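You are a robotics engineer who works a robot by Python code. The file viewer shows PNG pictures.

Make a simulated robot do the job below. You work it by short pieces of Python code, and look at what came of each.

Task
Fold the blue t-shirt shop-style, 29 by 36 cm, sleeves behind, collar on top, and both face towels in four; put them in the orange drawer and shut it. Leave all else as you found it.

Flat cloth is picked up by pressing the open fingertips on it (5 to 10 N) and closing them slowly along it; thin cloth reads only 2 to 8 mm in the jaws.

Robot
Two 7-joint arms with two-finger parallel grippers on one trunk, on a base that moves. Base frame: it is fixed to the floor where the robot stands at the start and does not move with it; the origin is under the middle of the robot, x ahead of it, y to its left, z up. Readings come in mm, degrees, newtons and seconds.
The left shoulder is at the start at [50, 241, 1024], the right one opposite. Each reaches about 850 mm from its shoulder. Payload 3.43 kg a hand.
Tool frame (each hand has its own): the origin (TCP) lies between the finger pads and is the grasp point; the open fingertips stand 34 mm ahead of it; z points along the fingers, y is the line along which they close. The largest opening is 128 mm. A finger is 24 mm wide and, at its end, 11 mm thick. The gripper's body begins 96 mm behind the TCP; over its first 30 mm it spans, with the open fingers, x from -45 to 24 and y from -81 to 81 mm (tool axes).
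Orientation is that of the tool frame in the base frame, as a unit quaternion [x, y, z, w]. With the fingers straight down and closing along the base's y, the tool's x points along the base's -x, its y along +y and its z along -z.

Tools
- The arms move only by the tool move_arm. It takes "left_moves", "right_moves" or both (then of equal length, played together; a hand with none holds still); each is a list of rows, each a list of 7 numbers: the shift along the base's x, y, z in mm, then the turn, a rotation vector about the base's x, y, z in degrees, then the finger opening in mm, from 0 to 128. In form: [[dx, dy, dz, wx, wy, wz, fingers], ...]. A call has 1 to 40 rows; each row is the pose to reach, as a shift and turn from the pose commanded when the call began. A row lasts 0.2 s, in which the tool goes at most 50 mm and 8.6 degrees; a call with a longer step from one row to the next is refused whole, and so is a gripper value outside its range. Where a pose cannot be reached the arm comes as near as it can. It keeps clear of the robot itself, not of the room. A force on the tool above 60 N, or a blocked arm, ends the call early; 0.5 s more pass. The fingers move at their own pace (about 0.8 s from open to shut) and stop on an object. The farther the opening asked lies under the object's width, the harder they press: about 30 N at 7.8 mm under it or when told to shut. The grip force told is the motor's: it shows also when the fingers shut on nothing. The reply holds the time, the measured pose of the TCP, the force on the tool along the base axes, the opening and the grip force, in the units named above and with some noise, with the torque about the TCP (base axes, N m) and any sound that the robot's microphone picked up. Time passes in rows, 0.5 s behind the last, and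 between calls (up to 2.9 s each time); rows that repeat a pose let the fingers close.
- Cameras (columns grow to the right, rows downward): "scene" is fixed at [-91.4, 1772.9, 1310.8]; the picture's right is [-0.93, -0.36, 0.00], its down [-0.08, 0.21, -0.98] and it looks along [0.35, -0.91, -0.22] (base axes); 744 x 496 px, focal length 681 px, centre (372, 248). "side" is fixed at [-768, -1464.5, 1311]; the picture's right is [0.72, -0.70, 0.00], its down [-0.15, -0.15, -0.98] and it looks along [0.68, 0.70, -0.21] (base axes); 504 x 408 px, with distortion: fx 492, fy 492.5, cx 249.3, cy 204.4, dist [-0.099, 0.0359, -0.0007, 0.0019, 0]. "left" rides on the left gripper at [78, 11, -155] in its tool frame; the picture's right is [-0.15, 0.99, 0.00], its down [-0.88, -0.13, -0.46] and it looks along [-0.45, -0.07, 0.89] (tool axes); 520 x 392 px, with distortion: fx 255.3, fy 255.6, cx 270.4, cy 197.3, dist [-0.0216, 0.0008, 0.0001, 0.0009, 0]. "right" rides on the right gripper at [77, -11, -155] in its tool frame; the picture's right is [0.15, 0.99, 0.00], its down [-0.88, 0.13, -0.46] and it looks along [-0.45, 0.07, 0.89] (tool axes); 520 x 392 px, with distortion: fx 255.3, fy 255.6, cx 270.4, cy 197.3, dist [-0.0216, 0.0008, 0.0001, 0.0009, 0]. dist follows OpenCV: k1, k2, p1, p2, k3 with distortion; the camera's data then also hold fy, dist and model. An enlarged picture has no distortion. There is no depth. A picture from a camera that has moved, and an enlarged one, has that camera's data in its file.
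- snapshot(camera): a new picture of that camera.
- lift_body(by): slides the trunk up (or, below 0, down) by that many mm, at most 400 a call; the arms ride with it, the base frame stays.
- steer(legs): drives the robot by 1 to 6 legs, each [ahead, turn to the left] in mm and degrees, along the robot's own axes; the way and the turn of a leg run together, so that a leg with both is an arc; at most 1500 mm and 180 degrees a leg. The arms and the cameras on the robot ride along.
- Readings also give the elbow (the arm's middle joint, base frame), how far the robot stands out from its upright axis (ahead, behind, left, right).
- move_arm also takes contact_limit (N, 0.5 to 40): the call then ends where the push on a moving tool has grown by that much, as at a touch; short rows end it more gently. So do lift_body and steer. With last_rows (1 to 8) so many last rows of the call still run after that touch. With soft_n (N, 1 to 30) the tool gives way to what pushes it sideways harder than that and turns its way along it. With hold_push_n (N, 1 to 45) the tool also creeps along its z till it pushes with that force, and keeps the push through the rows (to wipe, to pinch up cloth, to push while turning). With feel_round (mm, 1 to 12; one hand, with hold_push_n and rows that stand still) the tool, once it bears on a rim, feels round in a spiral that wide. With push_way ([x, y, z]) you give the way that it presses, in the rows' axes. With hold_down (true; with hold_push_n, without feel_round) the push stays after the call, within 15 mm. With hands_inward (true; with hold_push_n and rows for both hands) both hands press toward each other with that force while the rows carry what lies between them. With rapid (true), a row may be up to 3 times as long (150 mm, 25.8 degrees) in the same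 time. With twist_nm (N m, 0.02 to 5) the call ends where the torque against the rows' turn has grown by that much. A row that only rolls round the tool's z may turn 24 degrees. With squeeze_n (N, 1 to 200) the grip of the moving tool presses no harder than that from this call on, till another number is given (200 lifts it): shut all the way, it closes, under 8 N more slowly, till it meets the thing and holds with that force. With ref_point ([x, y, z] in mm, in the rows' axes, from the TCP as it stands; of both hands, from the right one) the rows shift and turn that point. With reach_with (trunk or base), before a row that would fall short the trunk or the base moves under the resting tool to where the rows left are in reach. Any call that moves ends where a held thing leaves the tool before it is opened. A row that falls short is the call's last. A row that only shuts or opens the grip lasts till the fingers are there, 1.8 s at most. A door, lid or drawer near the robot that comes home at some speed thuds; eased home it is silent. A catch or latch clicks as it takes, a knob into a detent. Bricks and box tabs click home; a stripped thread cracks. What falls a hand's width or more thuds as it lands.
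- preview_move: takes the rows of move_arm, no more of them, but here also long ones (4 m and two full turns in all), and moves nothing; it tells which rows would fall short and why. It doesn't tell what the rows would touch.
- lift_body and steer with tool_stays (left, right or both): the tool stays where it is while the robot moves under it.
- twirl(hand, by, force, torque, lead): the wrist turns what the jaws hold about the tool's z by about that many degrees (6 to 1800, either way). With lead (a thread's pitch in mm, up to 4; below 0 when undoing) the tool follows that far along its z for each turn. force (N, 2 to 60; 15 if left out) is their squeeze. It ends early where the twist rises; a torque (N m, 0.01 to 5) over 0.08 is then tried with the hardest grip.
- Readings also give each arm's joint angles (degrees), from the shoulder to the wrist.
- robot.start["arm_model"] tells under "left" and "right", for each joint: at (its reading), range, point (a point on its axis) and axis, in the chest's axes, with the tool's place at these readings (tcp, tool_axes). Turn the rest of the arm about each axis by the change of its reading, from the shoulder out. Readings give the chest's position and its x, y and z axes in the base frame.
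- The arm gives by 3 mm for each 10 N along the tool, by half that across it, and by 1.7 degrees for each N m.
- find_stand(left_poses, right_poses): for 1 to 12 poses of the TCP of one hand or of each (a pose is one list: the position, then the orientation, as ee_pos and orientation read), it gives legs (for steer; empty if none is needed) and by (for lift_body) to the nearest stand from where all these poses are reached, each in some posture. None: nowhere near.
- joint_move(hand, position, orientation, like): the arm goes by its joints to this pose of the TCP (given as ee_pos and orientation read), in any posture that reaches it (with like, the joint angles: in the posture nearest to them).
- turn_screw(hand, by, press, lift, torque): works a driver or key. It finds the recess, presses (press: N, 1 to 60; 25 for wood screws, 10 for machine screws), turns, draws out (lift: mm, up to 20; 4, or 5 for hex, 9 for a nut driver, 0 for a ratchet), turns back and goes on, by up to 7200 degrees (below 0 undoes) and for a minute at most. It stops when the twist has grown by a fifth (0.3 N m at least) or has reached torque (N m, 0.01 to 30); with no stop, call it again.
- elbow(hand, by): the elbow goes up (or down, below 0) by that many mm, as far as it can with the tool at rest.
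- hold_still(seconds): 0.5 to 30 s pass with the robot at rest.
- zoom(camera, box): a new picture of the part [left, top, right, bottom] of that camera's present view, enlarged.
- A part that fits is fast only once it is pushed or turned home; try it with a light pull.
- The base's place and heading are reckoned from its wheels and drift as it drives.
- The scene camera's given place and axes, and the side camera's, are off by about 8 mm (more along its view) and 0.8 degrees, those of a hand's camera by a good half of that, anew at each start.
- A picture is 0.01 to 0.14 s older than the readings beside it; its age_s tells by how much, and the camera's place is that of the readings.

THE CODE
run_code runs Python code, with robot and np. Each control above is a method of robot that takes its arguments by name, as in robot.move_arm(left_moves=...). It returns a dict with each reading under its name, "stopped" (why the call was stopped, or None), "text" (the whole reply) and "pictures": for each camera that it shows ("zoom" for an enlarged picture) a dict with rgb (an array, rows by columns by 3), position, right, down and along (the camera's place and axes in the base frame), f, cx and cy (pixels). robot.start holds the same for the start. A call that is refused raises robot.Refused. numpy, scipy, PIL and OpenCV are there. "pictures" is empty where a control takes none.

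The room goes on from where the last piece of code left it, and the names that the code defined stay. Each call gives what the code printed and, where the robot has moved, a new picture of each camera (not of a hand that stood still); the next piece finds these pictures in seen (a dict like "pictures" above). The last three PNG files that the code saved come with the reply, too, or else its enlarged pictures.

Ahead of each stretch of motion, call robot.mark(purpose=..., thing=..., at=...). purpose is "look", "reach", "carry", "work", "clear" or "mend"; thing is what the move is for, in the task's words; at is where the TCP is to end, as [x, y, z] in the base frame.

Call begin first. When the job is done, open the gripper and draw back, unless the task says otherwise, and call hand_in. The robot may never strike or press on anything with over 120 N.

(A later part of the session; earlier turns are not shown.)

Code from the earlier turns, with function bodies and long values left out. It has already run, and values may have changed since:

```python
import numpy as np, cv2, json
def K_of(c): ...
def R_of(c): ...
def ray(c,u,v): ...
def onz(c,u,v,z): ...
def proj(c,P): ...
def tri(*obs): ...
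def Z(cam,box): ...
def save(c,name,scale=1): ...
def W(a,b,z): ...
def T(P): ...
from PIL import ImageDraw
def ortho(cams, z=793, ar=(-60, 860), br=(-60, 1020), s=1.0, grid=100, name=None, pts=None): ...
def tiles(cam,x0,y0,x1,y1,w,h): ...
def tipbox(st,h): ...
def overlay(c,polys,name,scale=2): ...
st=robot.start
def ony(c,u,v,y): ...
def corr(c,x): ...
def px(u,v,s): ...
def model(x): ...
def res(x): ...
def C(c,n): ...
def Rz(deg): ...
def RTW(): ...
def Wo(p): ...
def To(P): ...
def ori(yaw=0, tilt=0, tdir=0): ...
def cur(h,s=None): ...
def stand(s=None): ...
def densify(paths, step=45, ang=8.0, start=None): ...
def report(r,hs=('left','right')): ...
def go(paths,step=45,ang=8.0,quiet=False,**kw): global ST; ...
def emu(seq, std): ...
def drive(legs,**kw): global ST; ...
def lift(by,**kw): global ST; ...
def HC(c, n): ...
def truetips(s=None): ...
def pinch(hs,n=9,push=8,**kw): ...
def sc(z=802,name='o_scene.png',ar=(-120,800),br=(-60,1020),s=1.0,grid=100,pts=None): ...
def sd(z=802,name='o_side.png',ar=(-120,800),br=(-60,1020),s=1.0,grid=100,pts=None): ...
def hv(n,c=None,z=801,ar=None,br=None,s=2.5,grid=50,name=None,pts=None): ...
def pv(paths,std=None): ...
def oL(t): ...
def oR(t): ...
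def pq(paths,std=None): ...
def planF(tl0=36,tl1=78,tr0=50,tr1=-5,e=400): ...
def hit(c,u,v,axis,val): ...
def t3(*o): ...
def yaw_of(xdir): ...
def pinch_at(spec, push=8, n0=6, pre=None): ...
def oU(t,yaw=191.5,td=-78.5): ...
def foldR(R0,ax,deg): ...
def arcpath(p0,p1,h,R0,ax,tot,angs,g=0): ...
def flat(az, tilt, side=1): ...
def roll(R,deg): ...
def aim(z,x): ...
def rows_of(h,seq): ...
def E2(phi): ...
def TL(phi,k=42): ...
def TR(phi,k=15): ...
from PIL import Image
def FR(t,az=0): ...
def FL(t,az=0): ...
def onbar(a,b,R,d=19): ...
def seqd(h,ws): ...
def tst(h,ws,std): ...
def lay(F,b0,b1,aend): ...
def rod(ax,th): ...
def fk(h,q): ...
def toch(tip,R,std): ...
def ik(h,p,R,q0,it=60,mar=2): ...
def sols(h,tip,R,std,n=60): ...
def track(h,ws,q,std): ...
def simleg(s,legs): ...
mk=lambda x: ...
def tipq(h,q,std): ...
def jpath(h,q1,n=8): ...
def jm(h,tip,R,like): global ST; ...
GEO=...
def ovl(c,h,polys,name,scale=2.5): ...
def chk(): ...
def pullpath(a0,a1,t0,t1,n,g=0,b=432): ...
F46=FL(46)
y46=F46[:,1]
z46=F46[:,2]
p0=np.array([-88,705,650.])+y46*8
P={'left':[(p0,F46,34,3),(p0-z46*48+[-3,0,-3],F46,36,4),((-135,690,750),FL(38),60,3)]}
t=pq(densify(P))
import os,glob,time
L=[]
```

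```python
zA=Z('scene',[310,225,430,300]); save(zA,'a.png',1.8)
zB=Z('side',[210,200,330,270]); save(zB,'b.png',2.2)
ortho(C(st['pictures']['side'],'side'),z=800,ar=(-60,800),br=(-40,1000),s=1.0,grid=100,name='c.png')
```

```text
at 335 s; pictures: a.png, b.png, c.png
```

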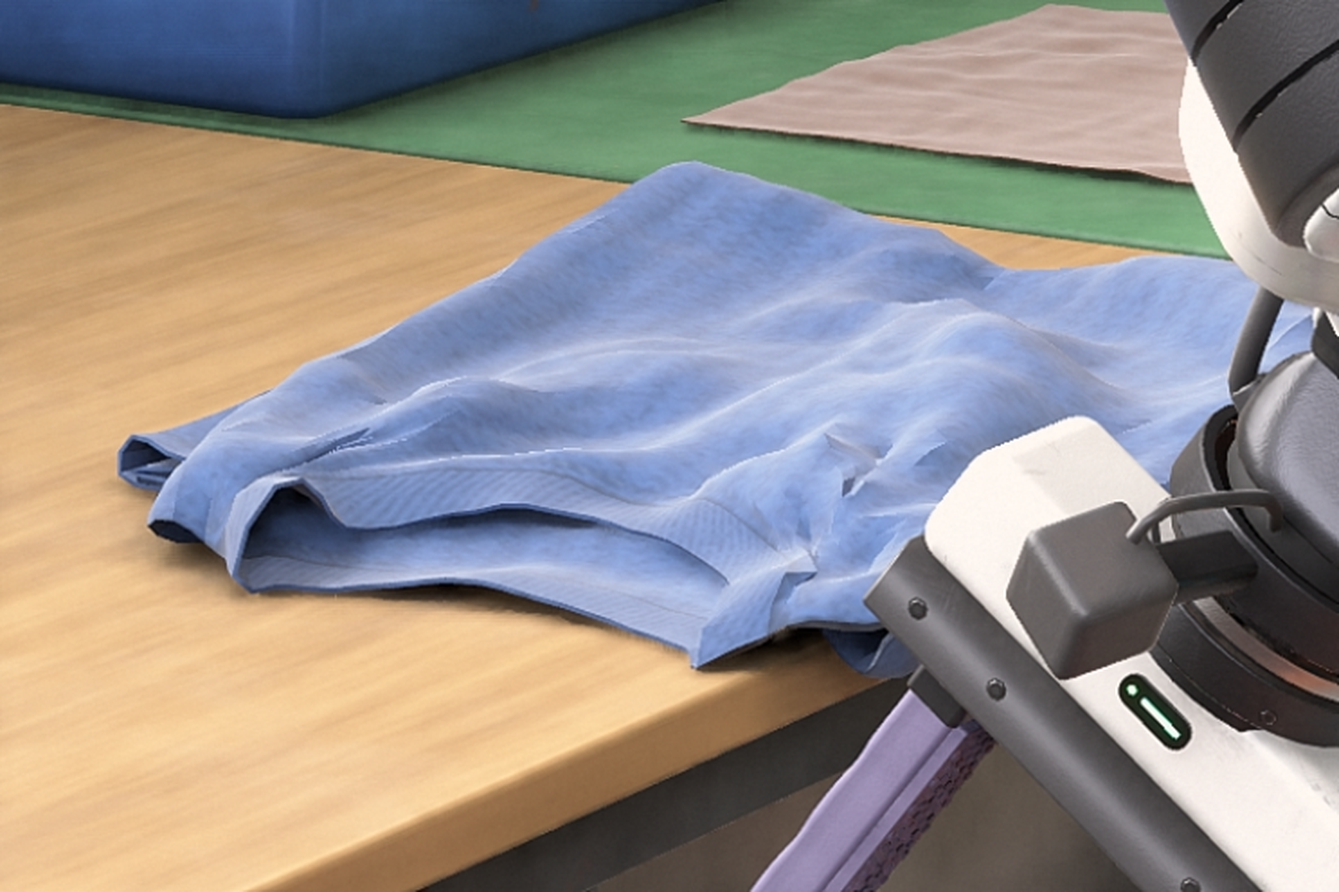

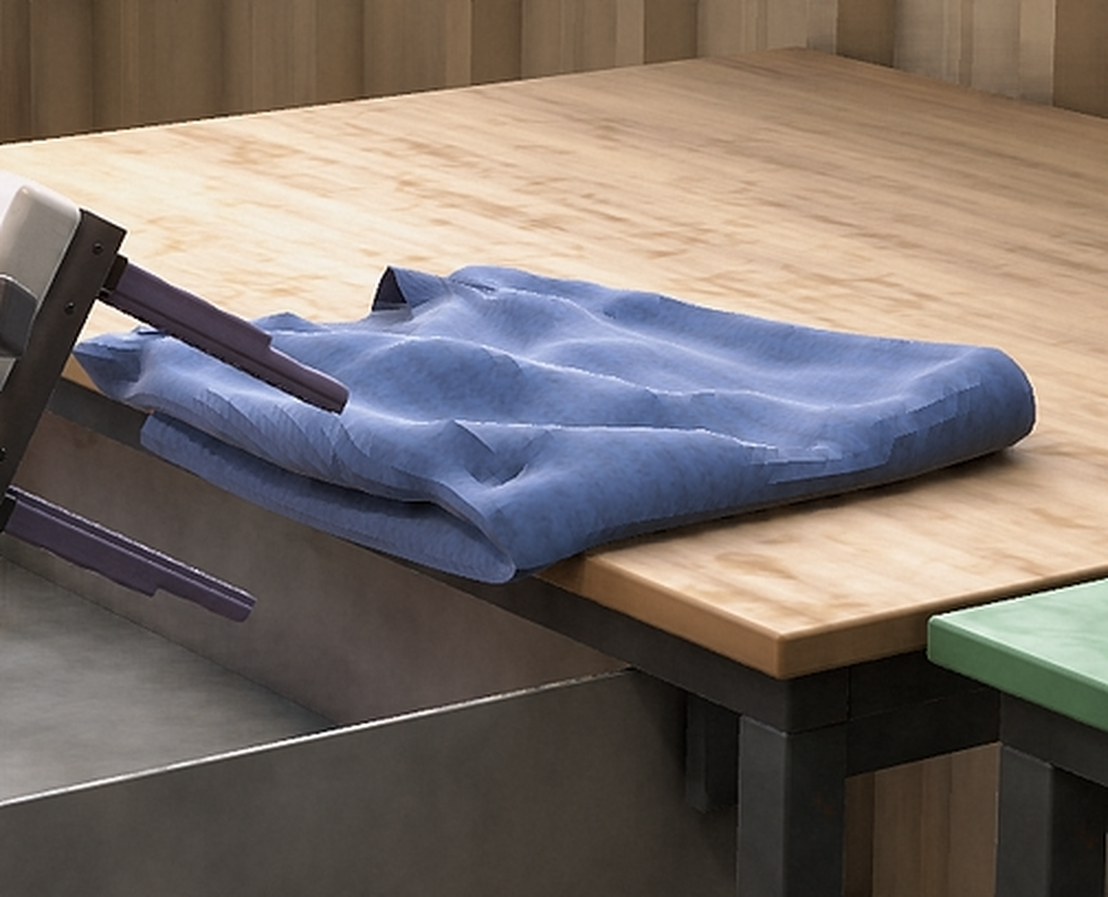

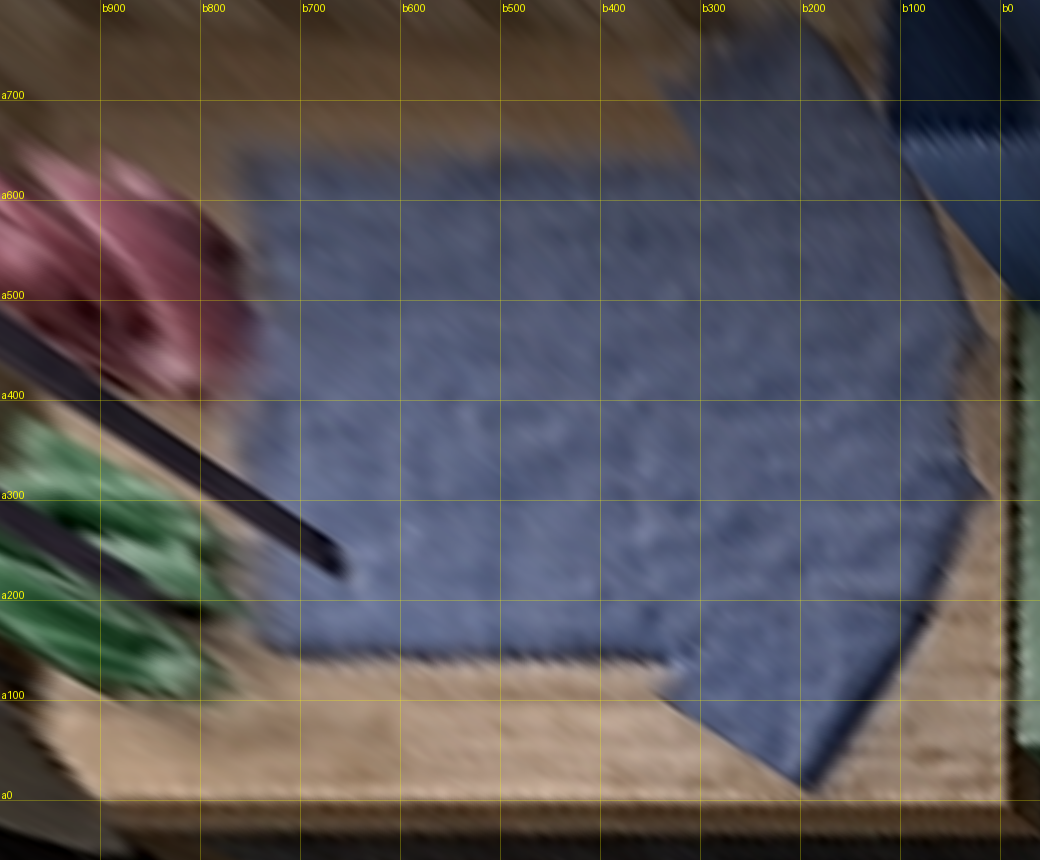

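```python
def sim(trajs,cs,mus,damps,Lf=245,T_=None,N=25,dt=4e-4):
    S=len(trajs); h=Lf/(N-1); g=9810.; rad=8.
    cs=np.array(cs,float)[:,None,None]; mus=np.array(mus,float)[:,None]; dm=np.array(damps,float)[:,None,None]
    T_=T_ or max(t[-1][0] for t in trajs)+0.4; n=int(T_/dt); ts=np.arange(n)*dt
    H=np.stack([np.stack([np.interp(ts,np.array(t)[:,0],np.array(t)[:,k]) for k in (1,2,3)],1) for t in trajs],1)
    from scipy.ndimage import gaussian_filter1d
    H=gaussian_filter1d(H,0.05/dt,axis=0,mode='nearest')
    X=np.zeros((S,N+1,2)); X[:,1:,0]=np.arange(N)*h; X[:,:,1]=805; V=np.zeros_like(X); w=np.ones(N+1); w[:2]=0
    rec=[]
    for i in range(n):
        th=np.radians(H[i,:,2]); d=np.stack([np.sin(th),-np.cos(th)],1)
        K=X[:,:-2]-2*X[:,1:-1]+X[:,2:]; KV=V[:,:-2]-2*V[:,1:-1]+V[:,2:]; K=(K+KV*0.001)*g*cs**3/h**4
        A=np.zeros_like(X); A[:,:-2]-=K; A[:,1:-1]+=2*K; A[:,2:]-=K; A[:,:,1]-=g
        V=V+dt*(A-dm*V); Xn=X+dt*V; Xn[:,1]=H[i,:,:2]; Xn[:,0]=H[i,:,:2]-d*h
        for it in range(3):
            for o in (1,2):
                ia=np.arange(o,N,2); D=Xn[:,ia+1]-Xn[:,ia]; l=np.linalg.norm(D,axis=2,keepdims=True); cor=D*(1-h/l)/(w[ia]+w[ia+1])[None,:,None]
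                Xn[:,ia]+=cor*w[ia][None,:,None]; Xn[:,ia+1]-=cor*w[ia+1][None,:,None]
        for kind in (0,1):
            if kind==0:
                Cp=np.stack([np.maximum(Xn[...,0],0),np.clip(Xn[...,1],779,797)],-1); D=Xn-Cp; l=np.linalg.norm(D,axis=2)+1e-9; nn=D/l[...,None]; pen=np.maximum(rad-l,0)
            else:
                nn=np.zeros_like(Xn); nn[...,1]=1; pen=np.maximum(627+rad-Xn[...,1],0)
            pen[:,:2]=0; Xn+=nn*pen[...,None]; dX=Xn-X; tv=dX-nn*(dX*nn).sum(-1,keepdims=True); tl=np.linalg.norm(tv,axis=2)+1e-12
            Xn-=tv*(np.minimum(1,mus*pen/tl))[...,None]
        V=(Xn-X)/dt; X=Xn
        if i%int(0.04/dt)==0: rec.append(X.copy())
    return np.array(rec)
def draw(rec,labels,cols,name,sc=0.62):
    S=rec.shape[1]; Wd,Hh=int(470*sc),int(330*sc); rows=(S+cols-1)//cols
    im=Image.new('RGB',(Wd*cols,Hh*rows),'white'); d=ImageDraw.Draw(im)
    for s in range(S):
        ox,oy=(s%cols)*Wd,(s//cols)*Hh; f=lambda p:(ox+(p[0]+345)*sc,oy+(935-p[1])*sc)
        d.line([f((120,797)),f((0,797)),f((0,779)),f((120,779))],fill='brown'); d.line([f((-331,746)),f((-331,627)),f((86,627)),f((86,746))],fill='black')
        for k in range(len(rec)):
            t=k/len(rec); pts=[f(p) for p in rec[k,s] if p[0]<120]; d.line(pts,fill=(int(255*t),120,int(255*(1-t))))
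        d.line([f(p) for p in rec[-1,s]],fill='green',width=3)
        dn=((rec[:,s,-11,1]-rec[:,s,-1,1])/102); d.text((ox+3,oy+2),'%s far %d dip %d t>30:%.2f'%(labels[s],rec[-1,s,-1,0],np.degrees(np.arcsin(min(1,dn.max()))),(dn>0.5).sum()*0.04),fill='black')
    im.save(name)
def tj(pts,v):
    out=[[0,*pts[0]],[0.2,*pts[0]]]
    for p,q,vv in zip(pts[:-1],pts[1:],v): out.append([out[-1][0]+np.hypot(q[0]-p[0],q[1]-p[1])/vv,*q])
    return out
TR={'level':tj([(0,808,52),(-190,805,45),(-250,650,12)],[200,200]),
    'ramp':tj([(0,808,52),(-60,810,50),(-215,690,25),(-255,650,12)],[200,230,150]),
    'knee':tj([(0,808,52),(-125,812,50),(-200,700,28),(-255,650,12)],[200,240,150]),
    'low':tj([(0,808,52),(-50,800,52),(-150,700,40),(-255,650,12)],[200,200,150]),
    'high':tj([(0,808,52),(-110,850,45),(-110,790,40),(-255,650,12)],[150,150,150])}
PR=[(23,0.35,2),(23,0.6,2),(40,0.35,2),(40,0.6,2),(30,0.45,6)]
names=[(k,p) for k in TR for p in PR]
t0=time.time(); rec=sim([TR[k] for k,p in names],[p[0] for k,p in names],[p[1] for k,p in names],[p[2] for k,p in names]); print(time.time()-t0)
draw(rec,['%s %s'%(k,p) for k,p in names],5,'a.png')
```

```text
3.27360200881958
at 335 s; pictures: a.png
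```

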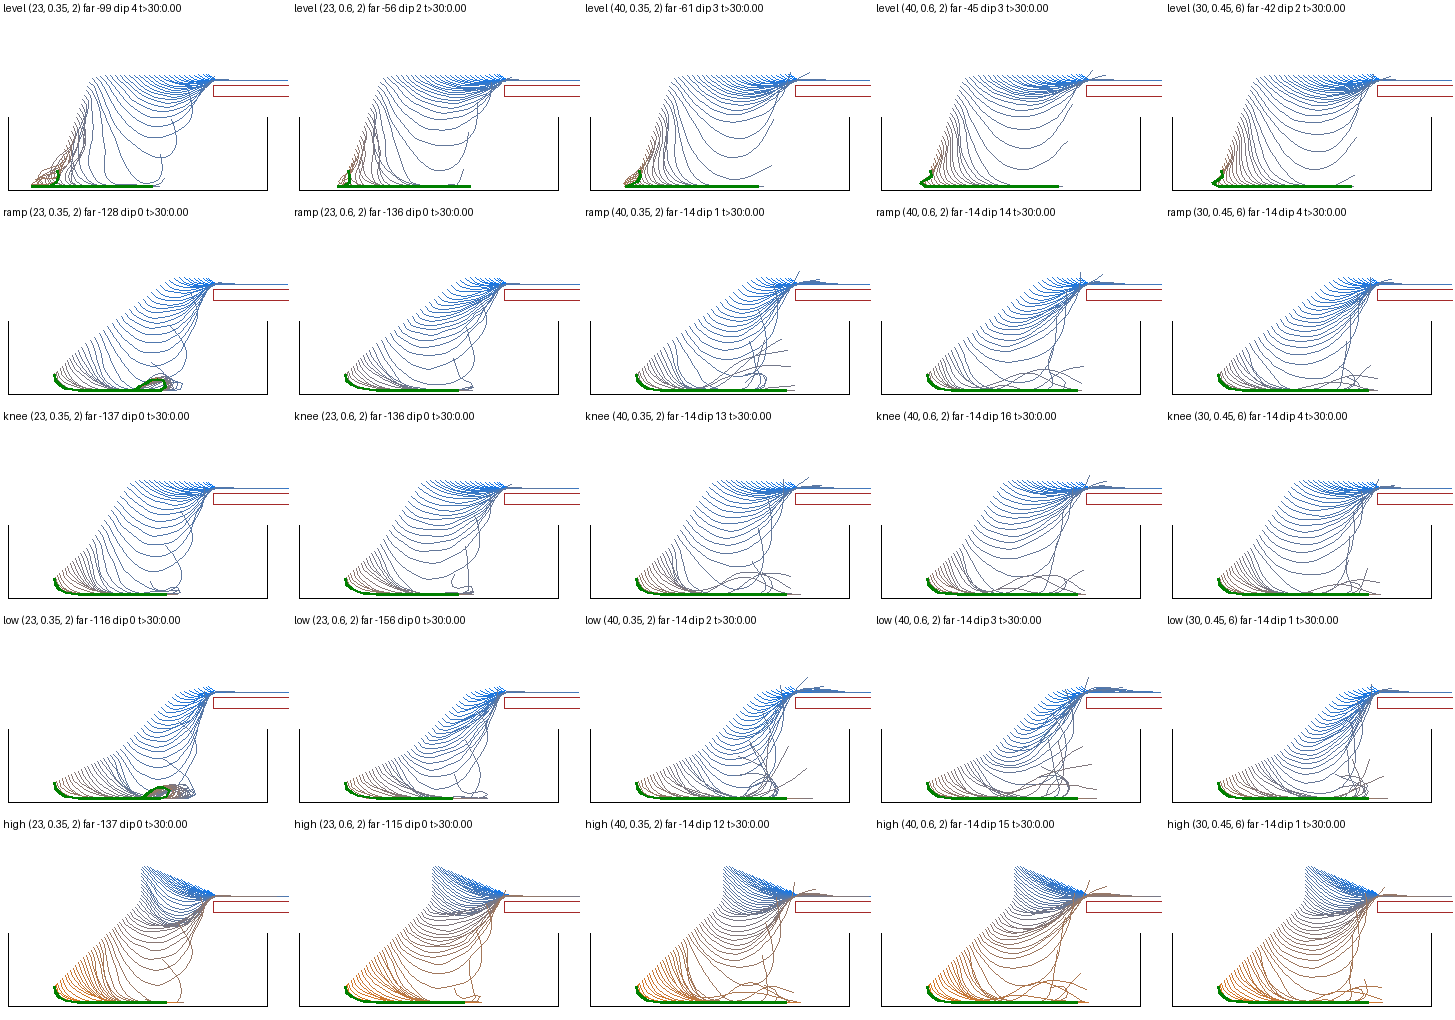

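```python
TR={}
for z1_ in (790,772,755,738):
    TR['z%d'%z1_]=tj([(0,808,52),(-90,812,50),(-185,z1_,38),(-205,z1_-18,32)],[160,130,130])
PR=[(18,0.4,2),(23,0.3,1),(23,0.6,2),(23,0.45,6),(35,0.4,2)]
names=[(k,p) for k in TR for p in PR]
rec=sim([TR[k] for k,p in names],[p[0] for k,p in names],[p[1] for k,p in names],[p[2] for k,p in names])
draw(rec,['%s %s'%(k,p) for k,p in names],5,'a.png')
```

```text
at 335 s; pictures: a.png
```

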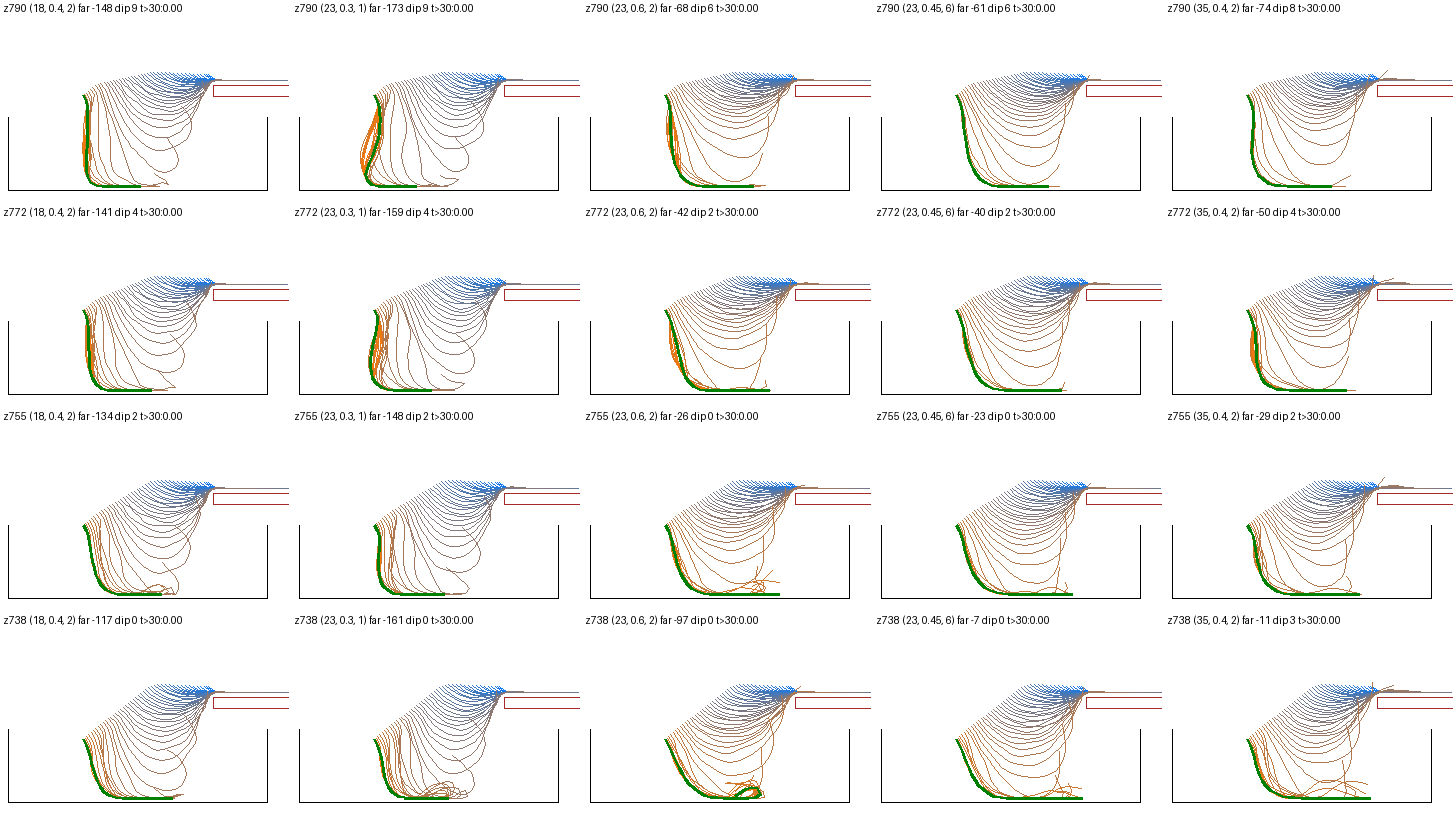

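```python
bl,br_=381,162
def both(ws,db=0):
    return {'left':[((w[0],bl+w[1],w[2]),FL(w[3]),w[4])+tuple(w[5:]) for w in ws],'right':[((w[0],br_+w[1],w[2]),FR(w[3]),w[4])+tuple(w[5:]) for w in ws]}
P={'left':[((-115,560,795),FL(55),80),((-72,bl,812),FL(74),92)],'right':[((-90,168,820),FR(68),84),((-72,br_,812),FR(74),92)]}
rest=both([(-3,0,803,76,90),(0,0,809,52,30),(-90,45,812,50,0),(-185,45,754,38,0),(-262,45,652,10,0),(-285,45,668,2,30)])
print(pq(densify(P)))
print(pq(densify({h:P[h]+rest[h] for h in P},step=70,ang=14)))
```

```text
OK
OK
at 335 s; pictures: scene, side
```

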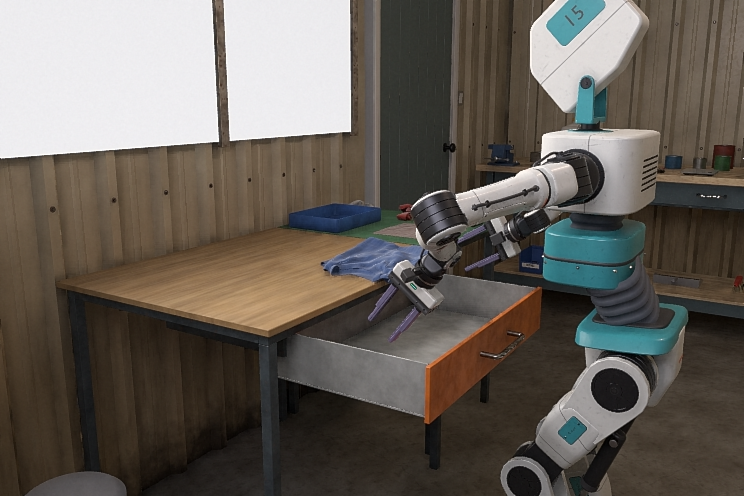

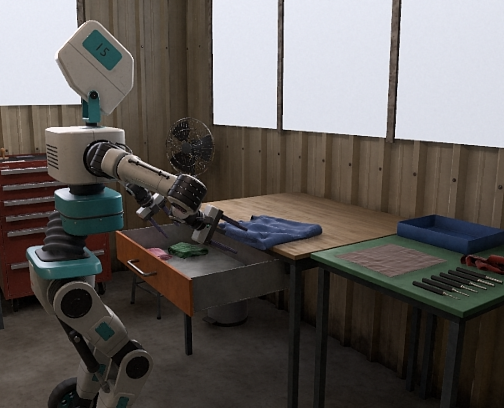

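```python
robot.mark(purpose='reach',thing='blue t-shirt',at=Wo([-35,bl,811]).tolist())
go(P)
cl=robot.snapshot(camera='left')['pictures']['left']; cr=robot.snapshot(camera='right')['pictures']['right']
fl=[[(-35,bl-12,760),(-35,bl-12,850),(-35,bl+12,850),(-35,bl+12,760),(-35,bl-12,760)],[(-35,br_-12,760),(-35,br_-12,850),(-35,br_+12,850),(-35,br_+12,760),(-35,br_-12,760)]]
cL4=ovl(cl,'left',GEO[:2]+fl,'a.png',2); cR4=ovl(cr,'right',GEO[:2]+fl,'b.png',2)
```

```text
t 337.8 stopped None stand [-602.1  430.4   -0.2 1139.1]
  left tip [-72.4 380.5 812.1] z [ 0.96 -0.01 -0.28] x [ 0.  1. -0.] open 92.4 grip 0.1 F [ 0.3  2.  -1.4] q [60, 2, -109, 94, -14, -96, 18]
  right tip [-71.5 162.1 811.9] z [ 0.96  0.   -0.28] x [ 0.   -1.    0.01] open 93.0 grip 0.1 F [-0.3 -0.3  0. ] q [53, 63, -103, 120, -36, -65, 24]
   left joints allow a turn about the tool's z of: [130.0, -190.0] | right joints allow a turn about the tool's z of: [160.0, -210.0] | stops so far: 1
at 338 s; pictures: scene, right, left, side, a.png, b.png
```

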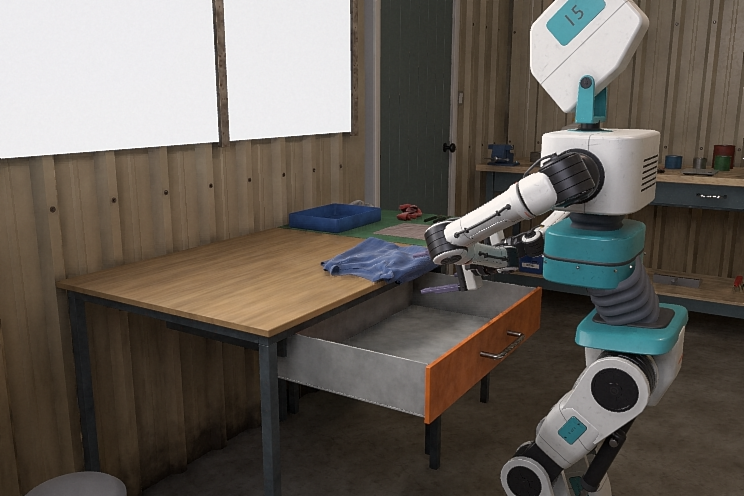

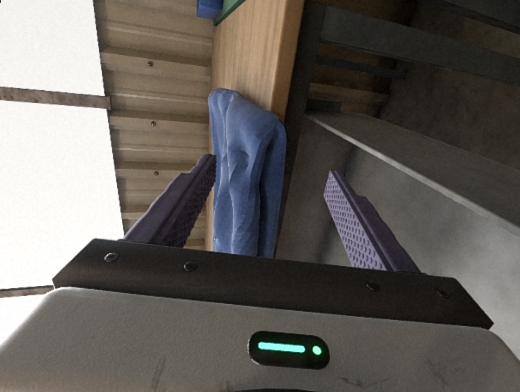

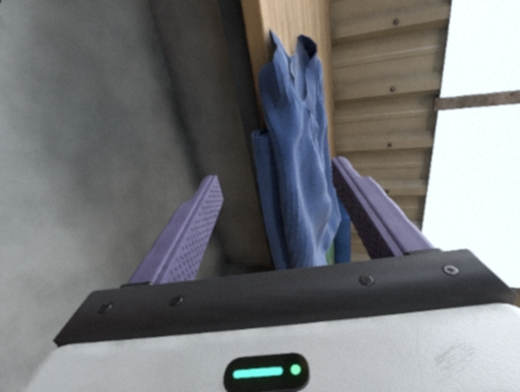

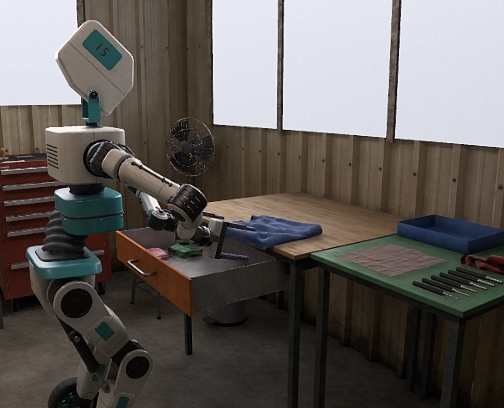

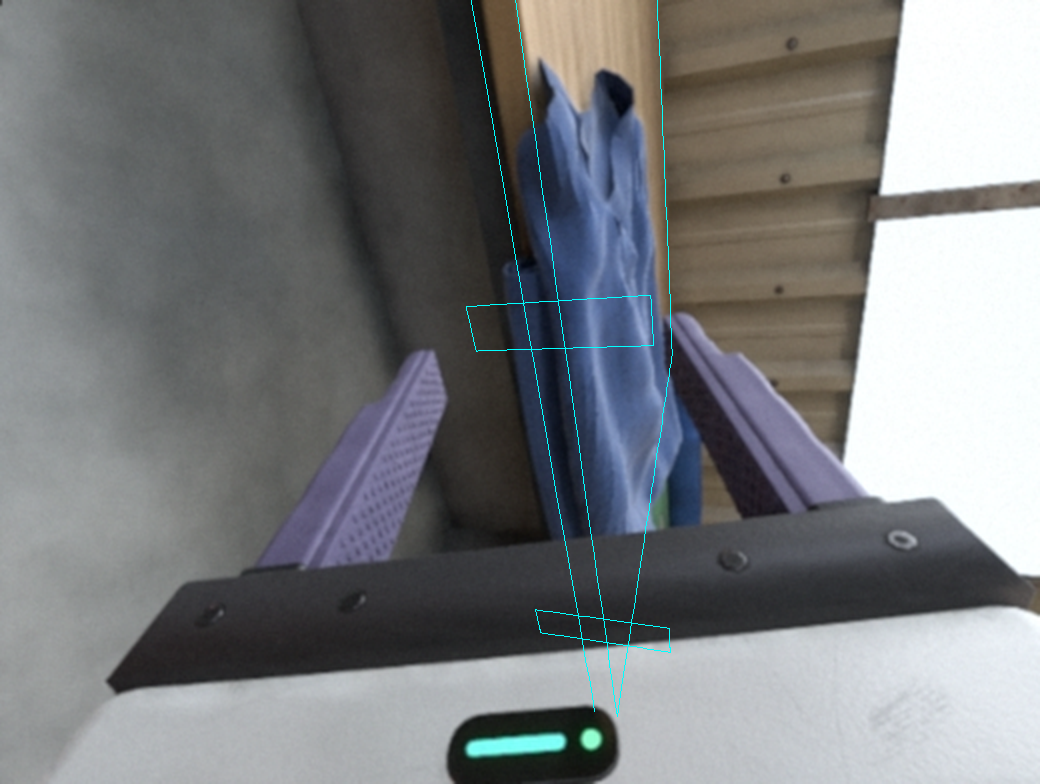

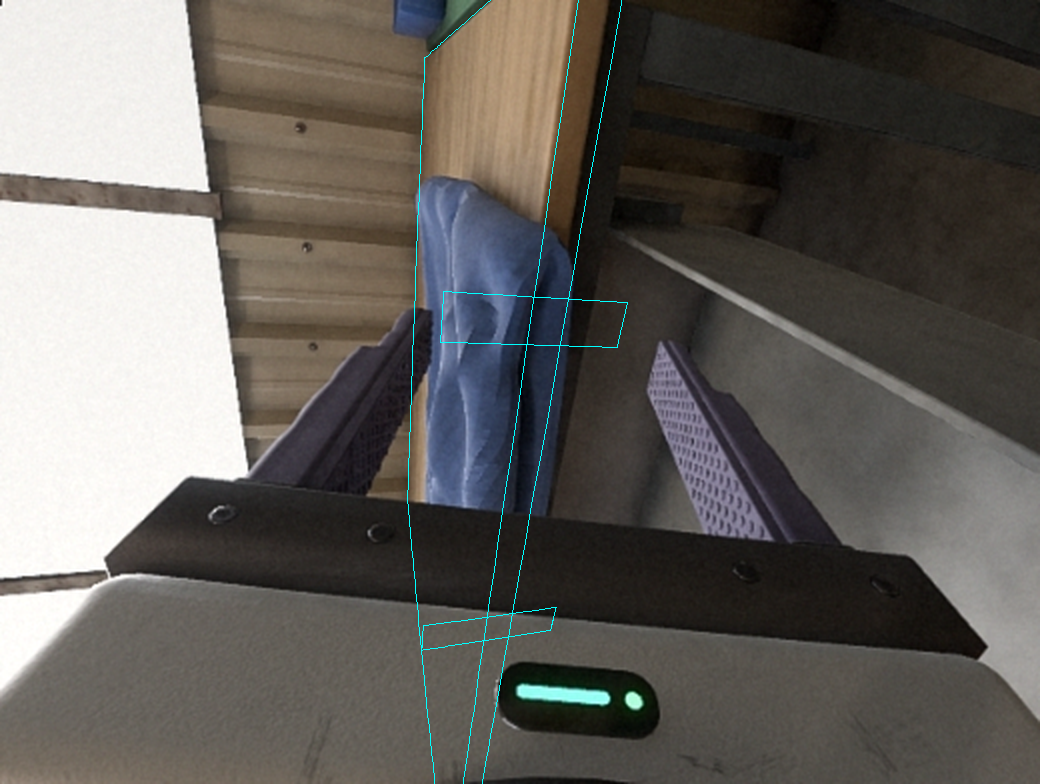

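```python
P=both([(-38,0,808,76,90,1),(-2,0,804,77,84,2),(-1,0,809,74,36,4),(1,0,809,55,30,4),(1,0,808,55,0,1),(1,0,808,55,0,1)])
go(P,squeeze_n=30)
zl=Z('left',[160,60,400,270]); zr=Z('right',[160,60,400,270]); save(zl,'a.png',1.6); save(zr,'b.png',1.6)
z2=Z('side',[180,190,340,290]); save(z2,'c.png',2)
```

```text
t 341.2 stopped None stand [-602.   430.4   -0.2 1139. ]
  left tip [  1.6 381.2 809.5] z [ 0.82  0.   -0.57] x [0. 1. 0.] open 8.7 grip 29.9 F [-0.   2.1 -0.5] q [68, 3, -97, 84, 13, -80, 5]
  right tip [  1.3 162.1 809.6] z [ 0.82 -0.   -0.57] x [-0. -1. -0.] open 7.5 grip 23.7 F [-0.1 -0.4  2.7] q [72, 58, -102, 110, 8, -52, 1]
   left joints allow a turn about the tool's z of: [180.0, -200.0] | right joints allow a turn about the tool's z of: [270.0, -200.0] | stops so far: 1
at 342 s; pictures: scene, right, left, side, a.png, b.png, c.png
```

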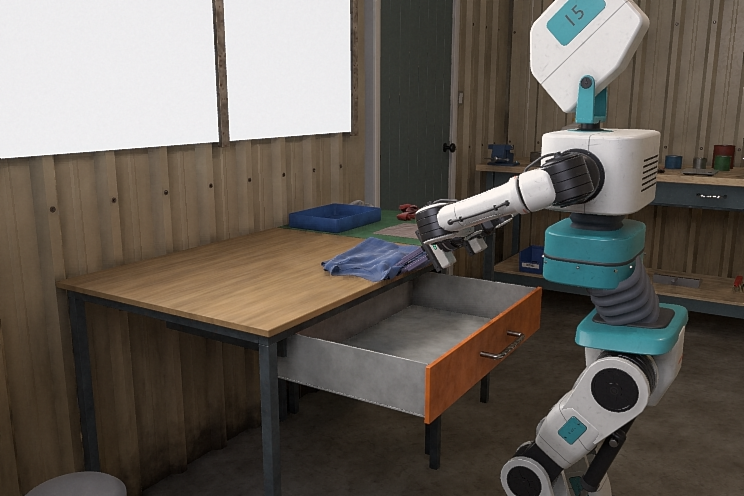

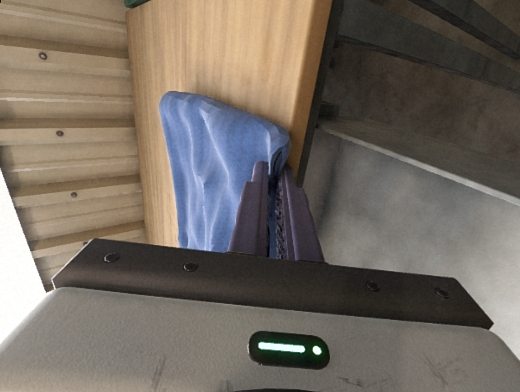

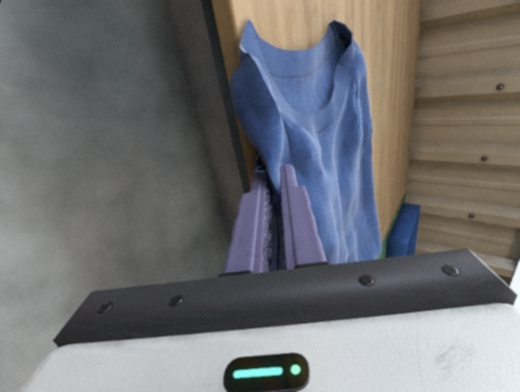

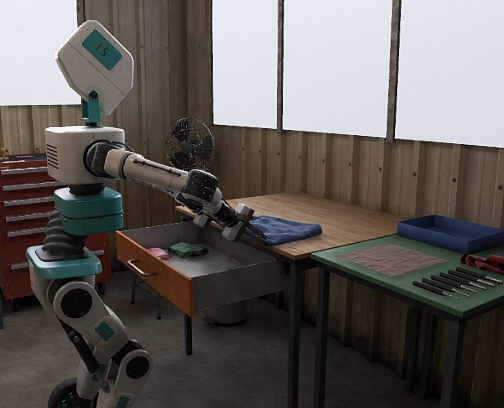

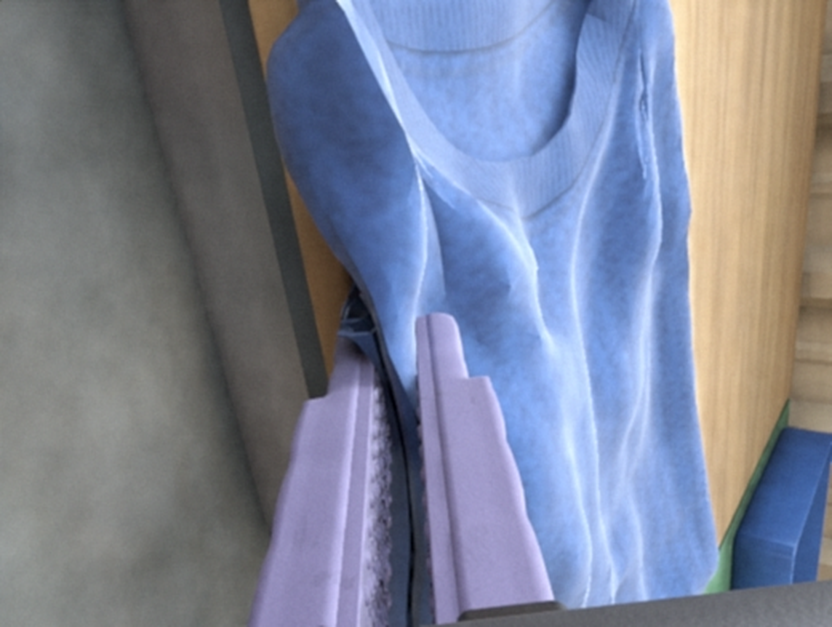

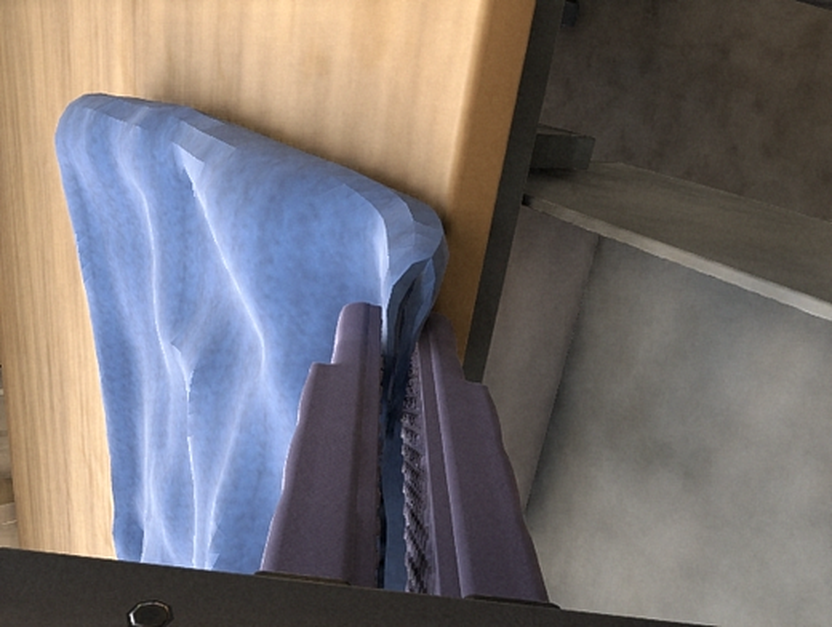

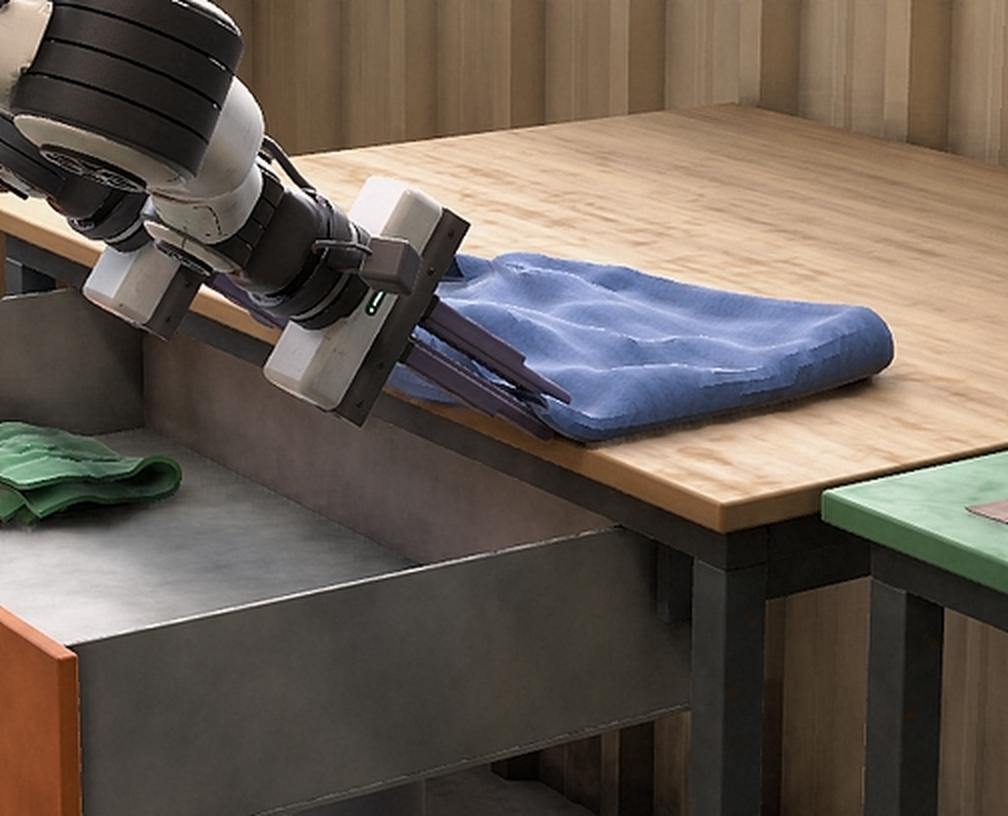

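```python
P=both([(-12,6,815,54,0,1),(-95,46,813,50,0,5)])
print(pq(densify(P)))
robot.mark(purpose='carry',thing='blue t-shirt',at=Wo([-268,bl+46,685]).tolist())
go(P)
cr=hv('right',z=812,ar=(-150,200),br=(60,400),s=2.4); cl=robot.snapshot(camera='left')['pictures']['left']; save(cl,'a.png',2)
z1=Z('scene',[330,225,490,325]); save(z1,'c.png',1.5)
```

```text
OK
t 343.3 stopped None stand [-602.   430.3   -0.2 1138.4]
  left tip [-95.6 427.2 811.2] z [ 0.76  0.   -0.65] x [-0.01  1.   -0.  ] open 8.4 grip 29.4 F [-0.3  3.5 -4.2] q [67, 13, -97, 109, 15, -94, 9]
  right tip [-95.3 207.9 811.3] z [ 0.76  0.   -0.65] x [ 0. -1. -0.] open 7.2 grip 24.3 F [-0.4  0.3 -0.6] q [71, 59, -104, 129, 11, -68, 3]
   left joints allow a turn about the tool's z of: [200.0, -190.0] | right joints allow a turn about the tool's z of: [260.0, -200.0] | stops so far: 1
at 344 s; pictures: scene, right, left, side, right.png, a.png, c.png
```

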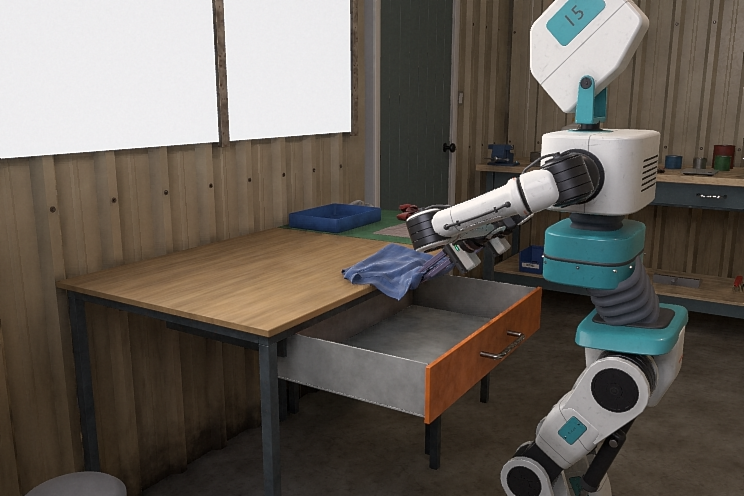

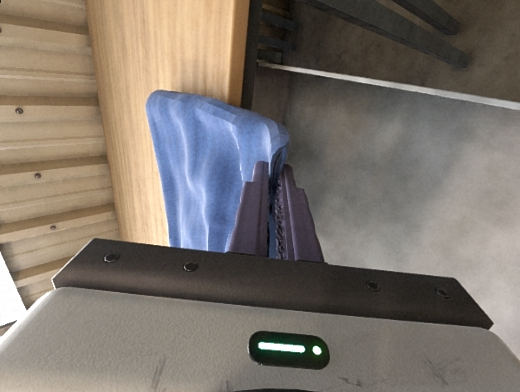

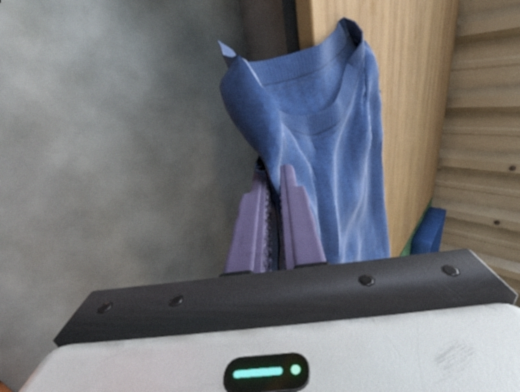

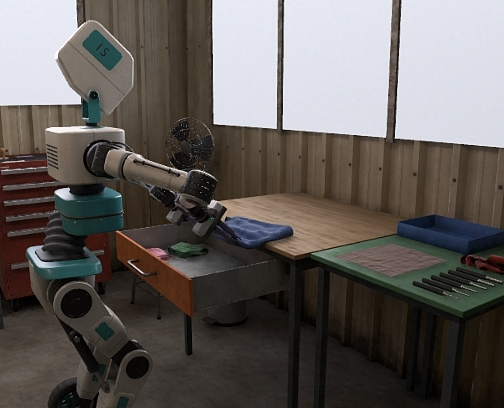

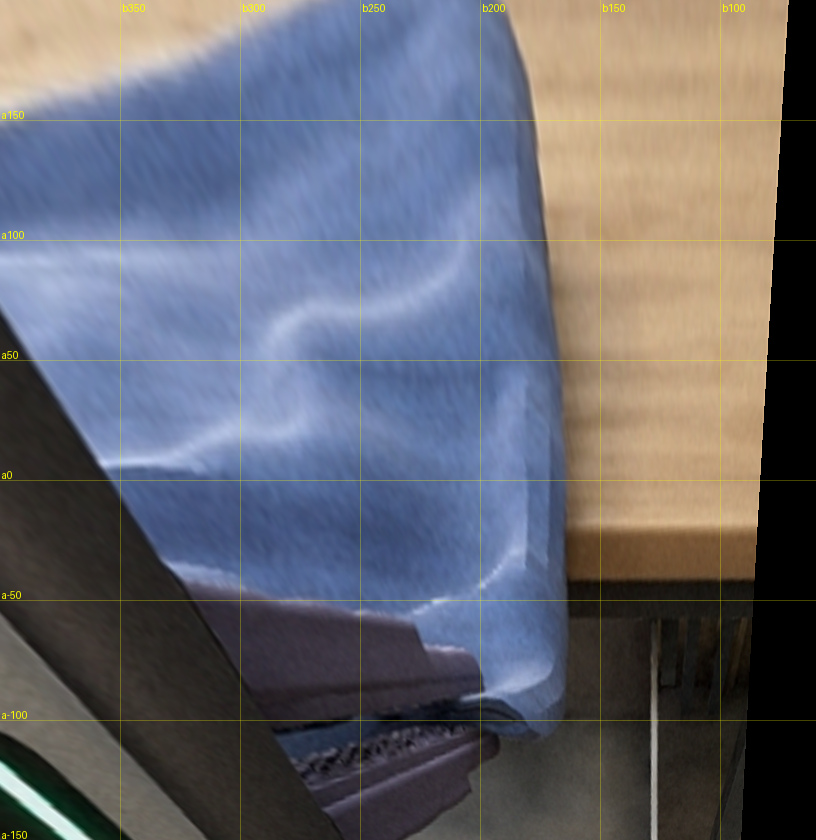

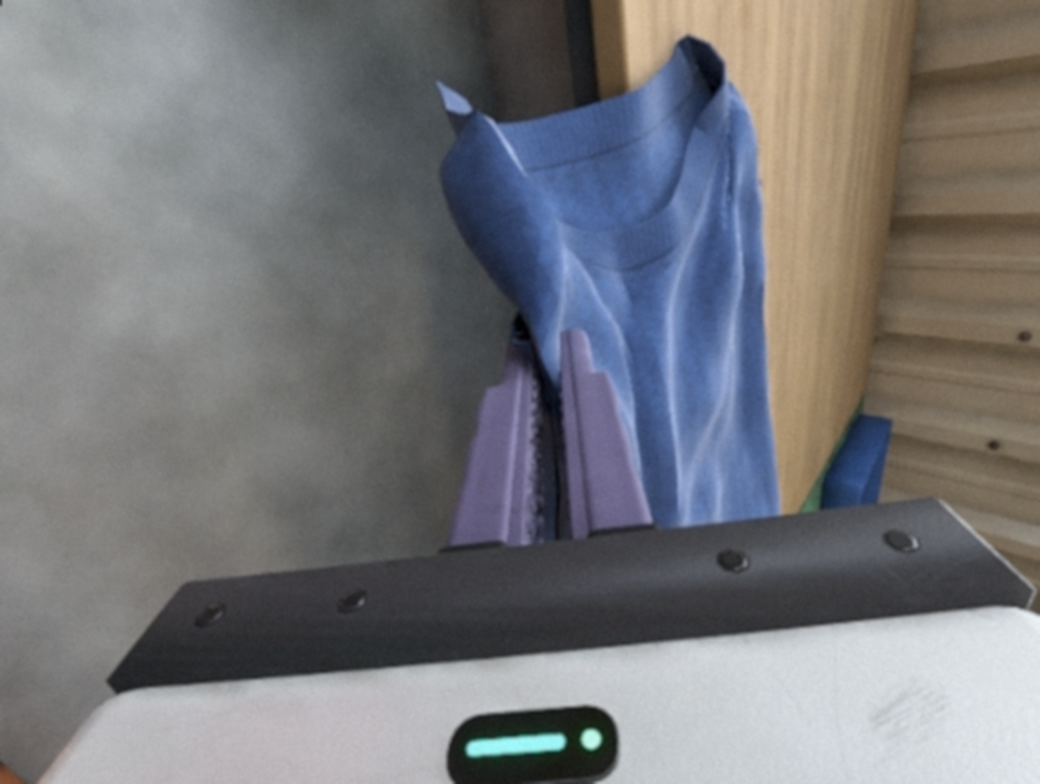

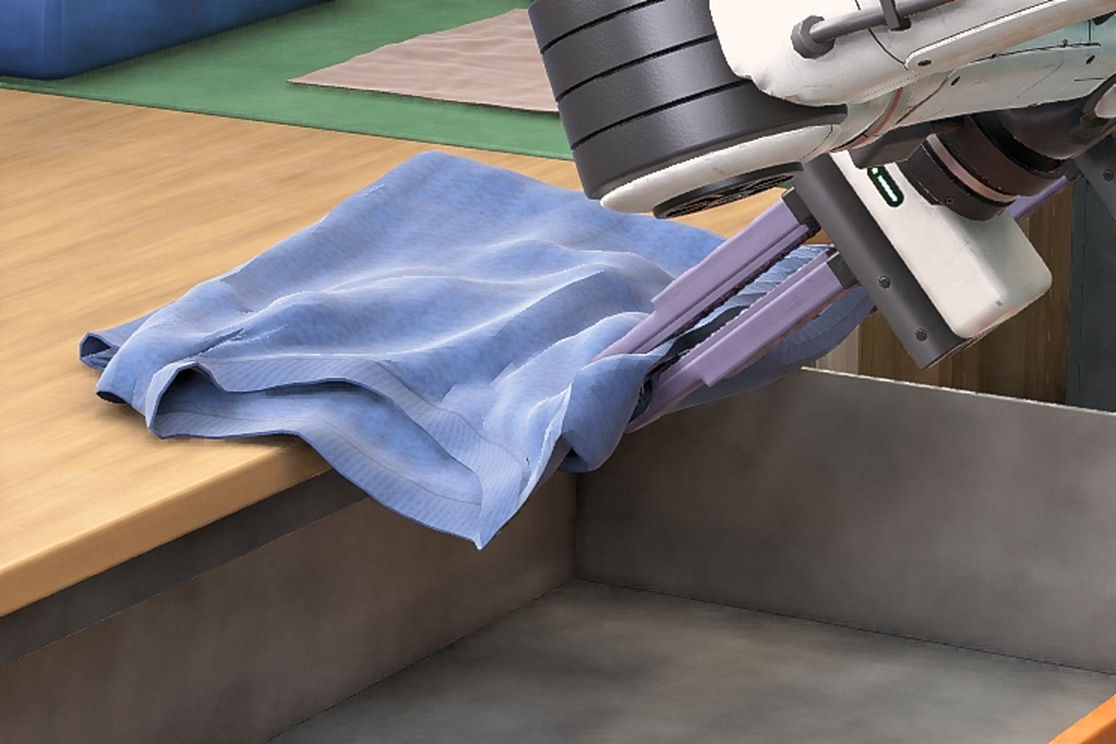

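```python
P=both([(-185,46,756,38,0,4),(-226,46,714,28,0,2)])
t=pq(densify(P)); print(t)
if t=='OK':
    go(P)
    cr=hv('right',z=645,ar=(-350,100),br=(100,560),s=2.0); cl=hv('left',z=645,ar=(-350,100),br=(200,660),s=2.0)
    z1=Z('scene',[360,250,540,370]); save(z1,'c.png',1.5)
```

```text
OK
t 346.2 stopped None stand [-602.1  430.4   -0.2 1138.7]
  left tip [-225.7  427.2  713.9] z [ 0.47 -0.   -0.88] x [ 0.  1. -0.] open 8.4 grip 29.7 F [0.6 2.  0.4] q [55, 13, -97, 113, 25, -96, 10]
  right tip [-226.6  208.2  714.4] z [ 0.47  0.   -0.88] x [-0. -1. -0.] open 7.2 grip 23.4 F [-0.4 -0.3 -0.1] q [65, 60, -109, 134, 21, -70, 2]
   left joints allow a turn about the tool's z of: [220.0, -160.0] | right joints allow a turn about the tool's z of: [260.0, -200.0] | stops so far: 1
at 348 s; pictures: scene, right, left, side, right.png, left.png, c.png
```

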